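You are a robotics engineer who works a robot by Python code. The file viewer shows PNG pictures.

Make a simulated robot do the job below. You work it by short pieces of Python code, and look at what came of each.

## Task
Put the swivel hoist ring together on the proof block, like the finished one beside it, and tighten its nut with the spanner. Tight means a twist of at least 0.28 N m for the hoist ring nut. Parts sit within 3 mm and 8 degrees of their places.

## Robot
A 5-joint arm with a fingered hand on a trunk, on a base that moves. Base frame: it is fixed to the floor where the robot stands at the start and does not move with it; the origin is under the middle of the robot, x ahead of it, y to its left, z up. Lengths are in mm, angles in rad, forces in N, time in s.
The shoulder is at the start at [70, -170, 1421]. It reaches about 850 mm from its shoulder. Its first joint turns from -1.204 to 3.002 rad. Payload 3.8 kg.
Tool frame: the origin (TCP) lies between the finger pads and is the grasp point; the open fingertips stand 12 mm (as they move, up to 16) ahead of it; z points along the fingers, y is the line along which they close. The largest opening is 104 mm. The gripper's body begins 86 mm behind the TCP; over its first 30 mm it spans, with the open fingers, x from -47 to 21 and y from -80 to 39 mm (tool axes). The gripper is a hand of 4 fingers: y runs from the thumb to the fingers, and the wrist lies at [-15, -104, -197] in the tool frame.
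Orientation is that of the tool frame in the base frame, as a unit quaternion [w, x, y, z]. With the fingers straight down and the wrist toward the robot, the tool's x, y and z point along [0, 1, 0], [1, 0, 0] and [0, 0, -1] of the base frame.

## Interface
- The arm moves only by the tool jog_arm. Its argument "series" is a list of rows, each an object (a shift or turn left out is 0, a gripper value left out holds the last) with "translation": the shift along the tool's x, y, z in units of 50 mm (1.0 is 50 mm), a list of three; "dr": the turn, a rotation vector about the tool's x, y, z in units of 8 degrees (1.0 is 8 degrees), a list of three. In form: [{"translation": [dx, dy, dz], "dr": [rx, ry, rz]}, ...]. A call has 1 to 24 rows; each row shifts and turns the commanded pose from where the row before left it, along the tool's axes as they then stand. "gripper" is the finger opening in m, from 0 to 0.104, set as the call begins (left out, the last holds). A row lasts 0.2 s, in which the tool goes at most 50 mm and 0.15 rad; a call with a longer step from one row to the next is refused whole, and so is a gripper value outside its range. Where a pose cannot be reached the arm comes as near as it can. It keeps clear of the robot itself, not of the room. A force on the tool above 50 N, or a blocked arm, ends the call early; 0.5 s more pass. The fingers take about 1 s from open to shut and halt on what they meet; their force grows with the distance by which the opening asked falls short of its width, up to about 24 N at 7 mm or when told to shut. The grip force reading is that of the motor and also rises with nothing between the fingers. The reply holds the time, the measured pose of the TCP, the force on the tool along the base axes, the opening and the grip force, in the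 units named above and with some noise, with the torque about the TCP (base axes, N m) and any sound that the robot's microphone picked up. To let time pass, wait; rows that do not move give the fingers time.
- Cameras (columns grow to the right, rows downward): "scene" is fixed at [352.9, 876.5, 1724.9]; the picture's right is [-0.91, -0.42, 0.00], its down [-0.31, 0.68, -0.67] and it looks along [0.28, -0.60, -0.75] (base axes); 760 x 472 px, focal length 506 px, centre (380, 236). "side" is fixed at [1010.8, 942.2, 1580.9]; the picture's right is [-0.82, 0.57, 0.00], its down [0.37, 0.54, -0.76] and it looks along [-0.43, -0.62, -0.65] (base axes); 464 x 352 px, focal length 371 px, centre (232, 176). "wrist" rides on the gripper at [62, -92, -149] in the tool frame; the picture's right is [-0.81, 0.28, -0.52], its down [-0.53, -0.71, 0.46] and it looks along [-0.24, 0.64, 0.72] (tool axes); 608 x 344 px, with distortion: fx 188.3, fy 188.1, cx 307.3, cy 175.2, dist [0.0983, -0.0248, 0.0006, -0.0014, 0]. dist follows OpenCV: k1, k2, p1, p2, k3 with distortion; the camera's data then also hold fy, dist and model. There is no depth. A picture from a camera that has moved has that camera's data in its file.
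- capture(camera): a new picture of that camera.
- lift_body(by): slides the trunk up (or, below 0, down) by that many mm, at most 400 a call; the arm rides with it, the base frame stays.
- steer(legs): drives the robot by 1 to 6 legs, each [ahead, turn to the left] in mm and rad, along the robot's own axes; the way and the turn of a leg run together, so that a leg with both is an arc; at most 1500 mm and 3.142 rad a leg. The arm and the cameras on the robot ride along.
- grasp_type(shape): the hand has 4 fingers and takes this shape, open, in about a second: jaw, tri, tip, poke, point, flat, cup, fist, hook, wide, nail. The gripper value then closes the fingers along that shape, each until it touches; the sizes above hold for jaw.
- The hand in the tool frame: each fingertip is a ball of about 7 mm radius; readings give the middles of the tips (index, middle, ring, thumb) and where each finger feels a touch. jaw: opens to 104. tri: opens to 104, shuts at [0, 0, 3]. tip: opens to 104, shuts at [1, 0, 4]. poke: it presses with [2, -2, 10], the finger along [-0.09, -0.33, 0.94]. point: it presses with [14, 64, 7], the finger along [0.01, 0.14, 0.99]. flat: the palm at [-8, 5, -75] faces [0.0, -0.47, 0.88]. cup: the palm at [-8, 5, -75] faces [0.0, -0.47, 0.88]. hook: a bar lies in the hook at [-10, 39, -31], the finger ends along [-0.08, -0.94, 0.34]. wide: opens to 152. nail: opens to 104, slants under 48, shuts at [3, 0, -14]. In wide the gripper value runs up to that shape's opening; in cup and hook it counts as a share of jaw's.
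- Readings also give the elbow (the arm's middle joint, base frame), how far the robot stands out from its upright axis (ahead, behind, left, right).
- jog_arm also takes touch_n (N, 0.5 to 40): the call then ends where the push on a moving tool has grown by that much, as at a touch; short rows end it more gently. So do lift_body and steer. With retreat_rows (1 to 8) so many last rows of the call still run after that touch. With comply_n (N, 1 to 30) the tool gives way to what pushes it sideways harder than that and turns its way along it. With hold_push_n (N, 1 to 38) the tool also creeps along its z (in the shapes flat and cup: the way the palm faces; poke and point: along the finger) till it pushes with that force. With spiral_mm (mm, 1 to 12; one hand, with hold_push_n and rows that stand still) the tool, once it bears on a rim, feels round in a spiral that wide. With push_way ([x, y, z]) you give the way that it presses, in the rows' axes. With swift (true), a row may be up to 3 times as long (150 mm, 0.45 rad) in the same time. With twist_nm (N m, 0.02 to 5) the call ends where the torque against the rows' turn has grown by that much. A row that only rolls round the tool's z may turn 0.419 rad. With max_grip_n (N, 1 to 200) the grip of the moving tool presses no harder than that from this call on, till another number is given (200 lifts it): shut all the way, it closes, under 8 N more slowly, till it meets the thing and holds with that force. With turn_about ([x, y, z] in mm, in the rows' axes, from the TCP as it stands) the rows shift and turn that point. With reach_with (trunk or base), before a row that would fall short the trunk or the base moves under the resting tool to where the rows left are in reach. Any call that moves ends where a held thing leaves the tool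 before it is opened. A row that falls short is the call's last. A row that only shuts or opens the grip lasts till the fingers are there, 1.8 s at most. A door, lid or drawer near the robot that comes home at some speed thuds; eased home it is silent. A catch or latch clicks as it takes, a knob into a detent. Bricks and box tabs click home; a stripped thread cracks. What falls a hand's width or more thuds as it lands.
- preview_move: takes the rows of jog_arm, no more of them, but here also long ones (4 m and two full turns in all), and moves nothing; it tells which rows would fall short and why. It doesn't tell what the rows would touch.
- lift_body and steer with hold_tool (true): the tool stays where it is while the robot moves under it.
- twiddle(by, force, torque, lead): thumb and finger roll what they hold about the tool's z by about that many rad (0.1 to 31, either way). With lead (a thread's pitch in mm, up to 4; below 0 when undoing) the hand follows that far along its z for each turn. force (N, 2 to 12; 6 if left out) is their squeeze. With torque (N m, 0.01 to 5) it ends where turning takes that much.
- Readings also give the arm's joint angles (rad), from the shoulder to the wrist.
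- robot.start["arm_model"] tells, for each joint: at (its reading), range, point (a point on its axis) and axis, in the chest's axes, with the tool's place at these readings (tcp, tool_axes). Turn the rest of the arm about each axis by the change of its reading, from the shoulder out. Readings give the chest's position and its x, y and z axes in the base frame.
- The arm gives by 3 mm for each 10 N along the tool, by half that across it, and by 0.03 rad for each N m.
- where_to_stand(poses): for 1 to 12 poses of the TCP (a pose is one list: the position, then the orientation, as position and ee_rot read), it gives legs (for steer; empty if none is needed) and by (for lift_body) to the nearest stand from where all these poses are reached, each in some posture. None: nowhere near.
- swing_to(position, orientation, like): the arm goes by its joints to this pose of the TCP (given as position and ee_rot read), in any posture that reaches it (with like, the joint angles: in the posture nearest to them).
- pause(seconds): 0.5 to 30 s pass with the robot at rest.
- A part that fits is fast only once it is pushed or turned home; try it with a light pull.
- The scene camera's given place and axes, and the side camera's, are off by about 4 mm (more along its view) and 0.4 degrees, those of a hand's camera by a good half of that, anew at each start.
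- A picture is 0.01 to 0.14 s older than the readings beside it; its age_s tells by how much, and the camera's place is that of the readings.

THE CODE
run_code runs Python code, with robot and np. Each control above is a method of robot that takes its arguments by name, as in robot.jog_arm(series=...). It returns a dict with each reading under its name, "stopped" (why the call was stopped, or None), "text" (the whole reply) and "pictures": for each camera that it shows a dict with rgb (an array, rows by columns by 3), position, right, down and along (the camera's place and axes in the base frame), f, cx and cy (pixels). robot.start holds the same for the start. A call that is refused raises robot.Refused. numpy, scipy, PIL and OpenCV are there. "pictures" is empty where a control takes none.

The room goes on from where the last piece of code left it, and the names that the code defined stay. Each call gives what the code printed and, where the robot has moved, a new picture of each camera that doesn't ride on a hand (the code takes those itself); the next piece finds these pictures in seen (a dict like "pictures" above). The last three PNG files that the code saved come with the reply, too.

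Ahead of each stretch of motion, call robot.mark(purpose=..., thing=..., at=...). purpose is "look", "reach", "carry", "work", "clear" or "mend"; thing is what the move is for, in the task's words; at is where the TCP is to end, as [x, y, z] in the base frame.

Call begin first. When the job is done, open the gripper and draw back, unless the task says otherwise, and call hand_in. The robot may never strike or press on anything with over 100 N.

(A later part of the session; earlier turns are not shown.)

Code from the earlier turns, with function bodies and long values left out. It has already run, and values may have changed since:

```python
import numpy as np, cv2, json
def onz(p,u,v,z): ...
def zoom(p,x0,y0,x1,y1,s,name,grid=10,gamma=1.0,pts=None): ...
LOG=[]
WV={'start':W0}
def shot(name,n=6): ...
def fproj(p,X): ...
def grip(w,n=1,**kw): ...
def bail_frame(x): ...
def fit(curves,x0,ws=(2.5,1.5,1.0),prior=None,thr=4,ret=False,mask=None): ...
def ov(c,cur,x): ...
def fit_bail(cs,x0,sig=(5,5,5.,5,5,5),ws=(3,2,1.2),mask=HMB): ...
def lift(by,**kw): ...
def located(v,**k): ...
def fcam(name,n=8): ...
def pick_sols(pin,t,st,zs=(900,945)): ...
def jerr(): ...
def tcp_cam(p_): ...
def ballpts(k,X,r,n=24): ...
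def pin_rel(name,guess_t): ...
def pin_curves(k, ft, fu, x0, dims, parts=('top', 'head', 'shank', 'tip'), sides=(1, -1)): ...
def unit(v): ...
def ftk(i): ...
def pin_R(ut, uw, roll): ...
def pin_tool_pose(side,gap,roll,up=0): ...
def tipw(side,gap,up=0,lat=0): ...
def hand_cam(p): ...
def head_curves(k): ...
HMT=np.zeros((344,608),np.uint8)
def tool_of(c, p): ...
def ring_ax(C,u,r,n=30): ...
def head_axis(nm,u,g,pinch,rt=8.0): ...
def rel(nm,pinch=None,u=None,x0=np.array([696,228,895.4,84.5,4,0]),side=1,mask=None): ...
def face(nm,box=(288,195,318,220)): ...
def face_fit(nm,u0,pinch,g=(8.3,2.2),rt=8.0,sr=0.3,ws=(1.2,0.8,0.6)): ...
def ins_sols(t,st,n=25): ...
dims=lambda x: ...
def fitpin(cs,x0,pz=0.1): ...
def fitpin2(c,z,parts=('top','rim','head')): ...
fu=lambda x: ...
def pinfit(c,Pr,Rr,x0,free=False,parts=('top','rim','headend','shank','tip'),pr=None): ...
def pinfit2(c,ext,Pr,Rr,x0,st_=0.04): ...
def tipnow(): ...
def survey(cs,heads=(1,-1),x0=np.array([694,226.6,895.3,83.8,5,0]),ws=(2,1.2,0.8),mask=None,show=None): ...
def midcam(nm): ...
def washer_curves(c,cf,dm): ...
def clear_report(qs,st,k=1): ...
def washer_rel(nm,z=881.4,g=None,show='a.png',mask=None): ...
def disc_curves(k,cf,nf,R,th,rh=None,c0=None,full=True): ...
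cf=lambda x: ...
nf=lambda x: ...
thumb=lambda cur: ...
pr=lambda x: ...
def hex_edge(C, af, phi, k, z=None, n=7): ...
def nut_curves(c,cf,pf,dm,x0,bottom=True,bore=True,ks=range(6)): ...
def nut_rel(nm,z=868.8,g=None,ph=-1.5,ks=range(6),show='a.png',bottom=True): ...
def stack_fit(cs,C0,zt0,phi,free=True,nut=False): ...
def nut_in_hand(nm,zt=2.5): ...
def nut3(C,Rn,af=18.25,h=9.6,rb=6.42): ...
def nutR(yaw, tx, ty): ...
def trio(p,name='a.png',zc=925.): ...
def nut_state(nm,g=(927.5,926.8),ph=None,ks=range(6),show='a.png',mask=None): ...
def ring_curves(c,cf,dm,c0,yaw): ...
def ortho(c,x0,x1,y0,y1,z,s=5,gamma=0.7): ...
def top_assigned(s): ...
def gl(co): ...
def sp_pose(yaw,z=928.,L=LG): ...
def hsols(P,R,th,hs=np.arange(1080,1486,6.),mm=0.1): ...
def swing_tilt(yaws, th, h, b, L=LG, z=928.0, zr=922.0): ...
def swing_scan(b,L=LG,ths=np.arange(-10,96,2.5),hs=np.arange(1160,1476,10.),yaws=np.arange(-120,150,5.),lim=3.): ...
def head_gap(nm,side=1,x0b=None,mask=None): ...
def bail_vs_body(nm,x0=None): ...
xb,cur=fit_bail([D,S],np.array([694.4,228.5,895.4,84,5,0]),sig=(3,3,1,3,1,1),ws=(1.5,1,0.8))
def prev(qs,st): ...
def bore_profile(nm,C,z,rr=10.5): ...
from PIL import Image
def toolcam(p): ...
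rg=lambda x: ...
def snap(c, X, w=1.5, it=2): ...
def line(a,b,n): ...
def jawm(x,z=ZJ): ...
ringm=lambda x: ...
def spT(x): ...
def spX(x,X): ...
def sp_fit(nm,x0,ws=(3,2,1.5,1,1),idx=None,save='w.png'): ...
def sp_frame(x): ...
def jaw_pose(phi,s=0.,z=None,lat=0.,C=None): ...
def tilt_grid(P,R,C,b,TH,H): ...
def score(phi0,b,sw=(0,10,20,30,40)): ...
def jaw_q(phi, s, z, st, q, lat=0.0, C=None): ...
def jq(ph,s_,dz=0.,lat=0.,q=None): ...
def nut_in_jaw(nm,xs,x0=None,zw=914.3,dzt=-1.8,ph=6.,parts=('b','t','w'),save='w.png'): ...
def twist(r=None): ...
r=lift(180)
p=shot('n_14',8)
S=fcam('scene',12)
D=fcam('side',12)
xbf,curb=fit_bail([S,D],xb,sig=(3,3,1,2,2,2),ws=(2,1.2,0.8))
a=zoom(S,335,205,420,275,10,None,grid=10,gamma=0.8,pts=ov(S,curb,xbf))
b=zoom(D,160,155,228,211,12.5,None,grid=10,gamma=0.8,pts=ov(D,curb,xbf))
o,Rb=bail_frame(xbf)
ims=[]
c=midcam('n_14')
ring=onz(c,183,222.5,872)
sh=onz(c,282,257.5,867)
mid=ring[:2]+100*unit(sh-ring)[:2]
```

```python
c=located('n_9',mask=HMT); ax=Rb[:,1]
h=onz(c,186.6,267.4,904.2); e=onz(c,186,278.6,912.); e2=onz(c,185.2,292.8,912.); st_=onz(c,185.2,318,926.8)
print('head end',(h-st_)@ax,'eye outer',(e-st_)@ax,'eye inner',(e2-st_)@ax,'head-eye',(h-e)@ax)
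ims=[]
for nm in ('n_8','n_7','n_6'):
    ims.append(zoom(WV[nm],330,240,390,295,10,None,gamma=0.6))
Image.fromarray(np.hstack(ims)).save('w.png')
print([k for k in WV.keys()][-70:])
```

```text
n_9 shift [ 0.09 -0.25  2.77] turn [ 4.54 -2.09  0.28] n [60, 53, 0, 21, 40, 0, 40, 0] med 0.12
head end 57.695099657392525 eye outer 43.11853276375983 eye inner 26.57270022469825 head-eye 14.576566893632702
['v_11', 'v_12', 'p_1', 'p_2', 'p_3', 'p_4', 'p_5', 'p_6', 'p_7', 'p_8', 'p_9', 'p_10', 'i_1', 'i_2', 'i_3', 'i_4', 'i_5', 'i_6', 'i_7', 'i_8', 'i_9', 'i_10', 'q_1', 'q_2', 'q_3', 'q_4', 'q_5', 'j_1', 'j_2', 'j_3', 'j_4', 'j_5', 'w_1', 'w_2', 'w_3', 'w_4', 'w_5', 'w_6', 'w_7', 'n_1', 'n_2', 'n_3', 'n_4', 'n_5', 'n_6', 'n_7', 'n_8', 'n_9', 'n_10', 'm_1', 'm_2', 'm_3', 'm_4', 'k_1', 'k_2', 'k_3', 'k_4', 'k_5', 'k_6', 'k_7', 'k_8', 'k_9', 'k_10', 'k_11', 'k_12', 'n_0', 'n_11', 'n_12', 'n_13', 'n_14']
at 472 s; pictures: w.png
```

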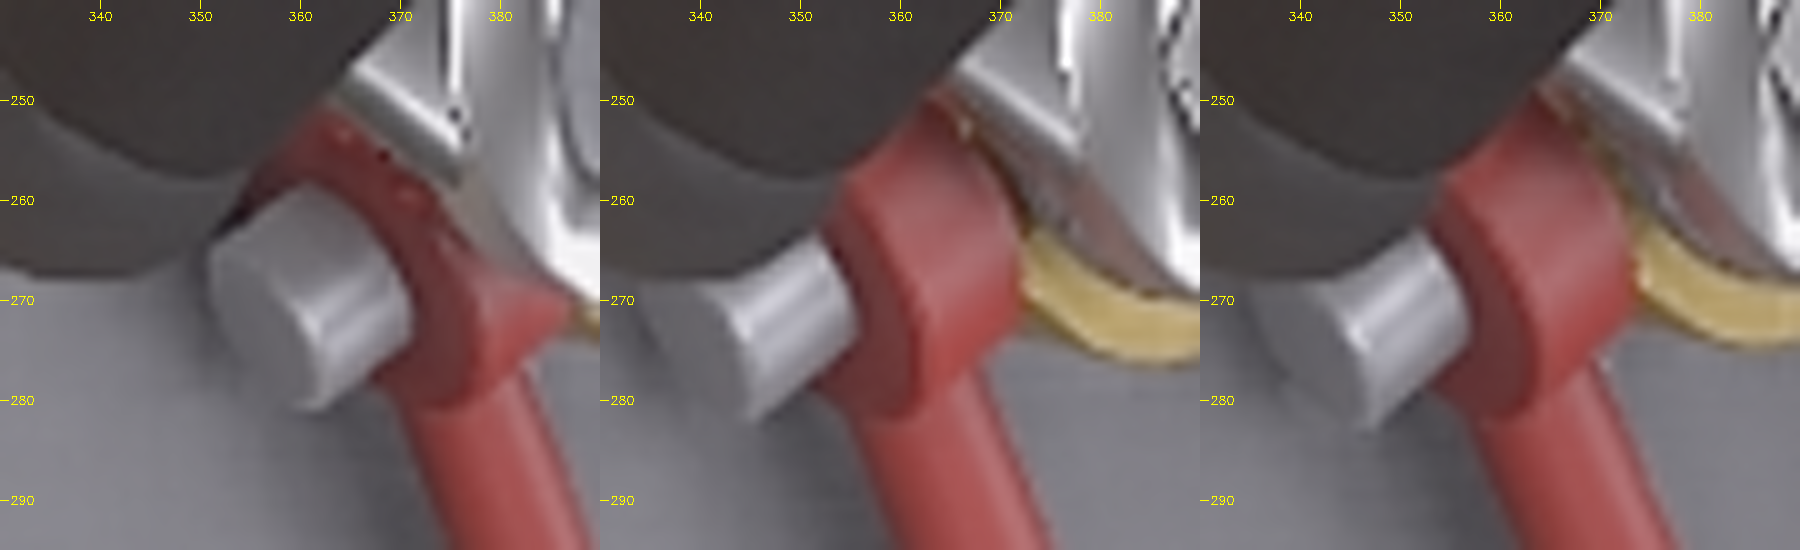

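Request:
hand_in()

```text
Handed in.
```

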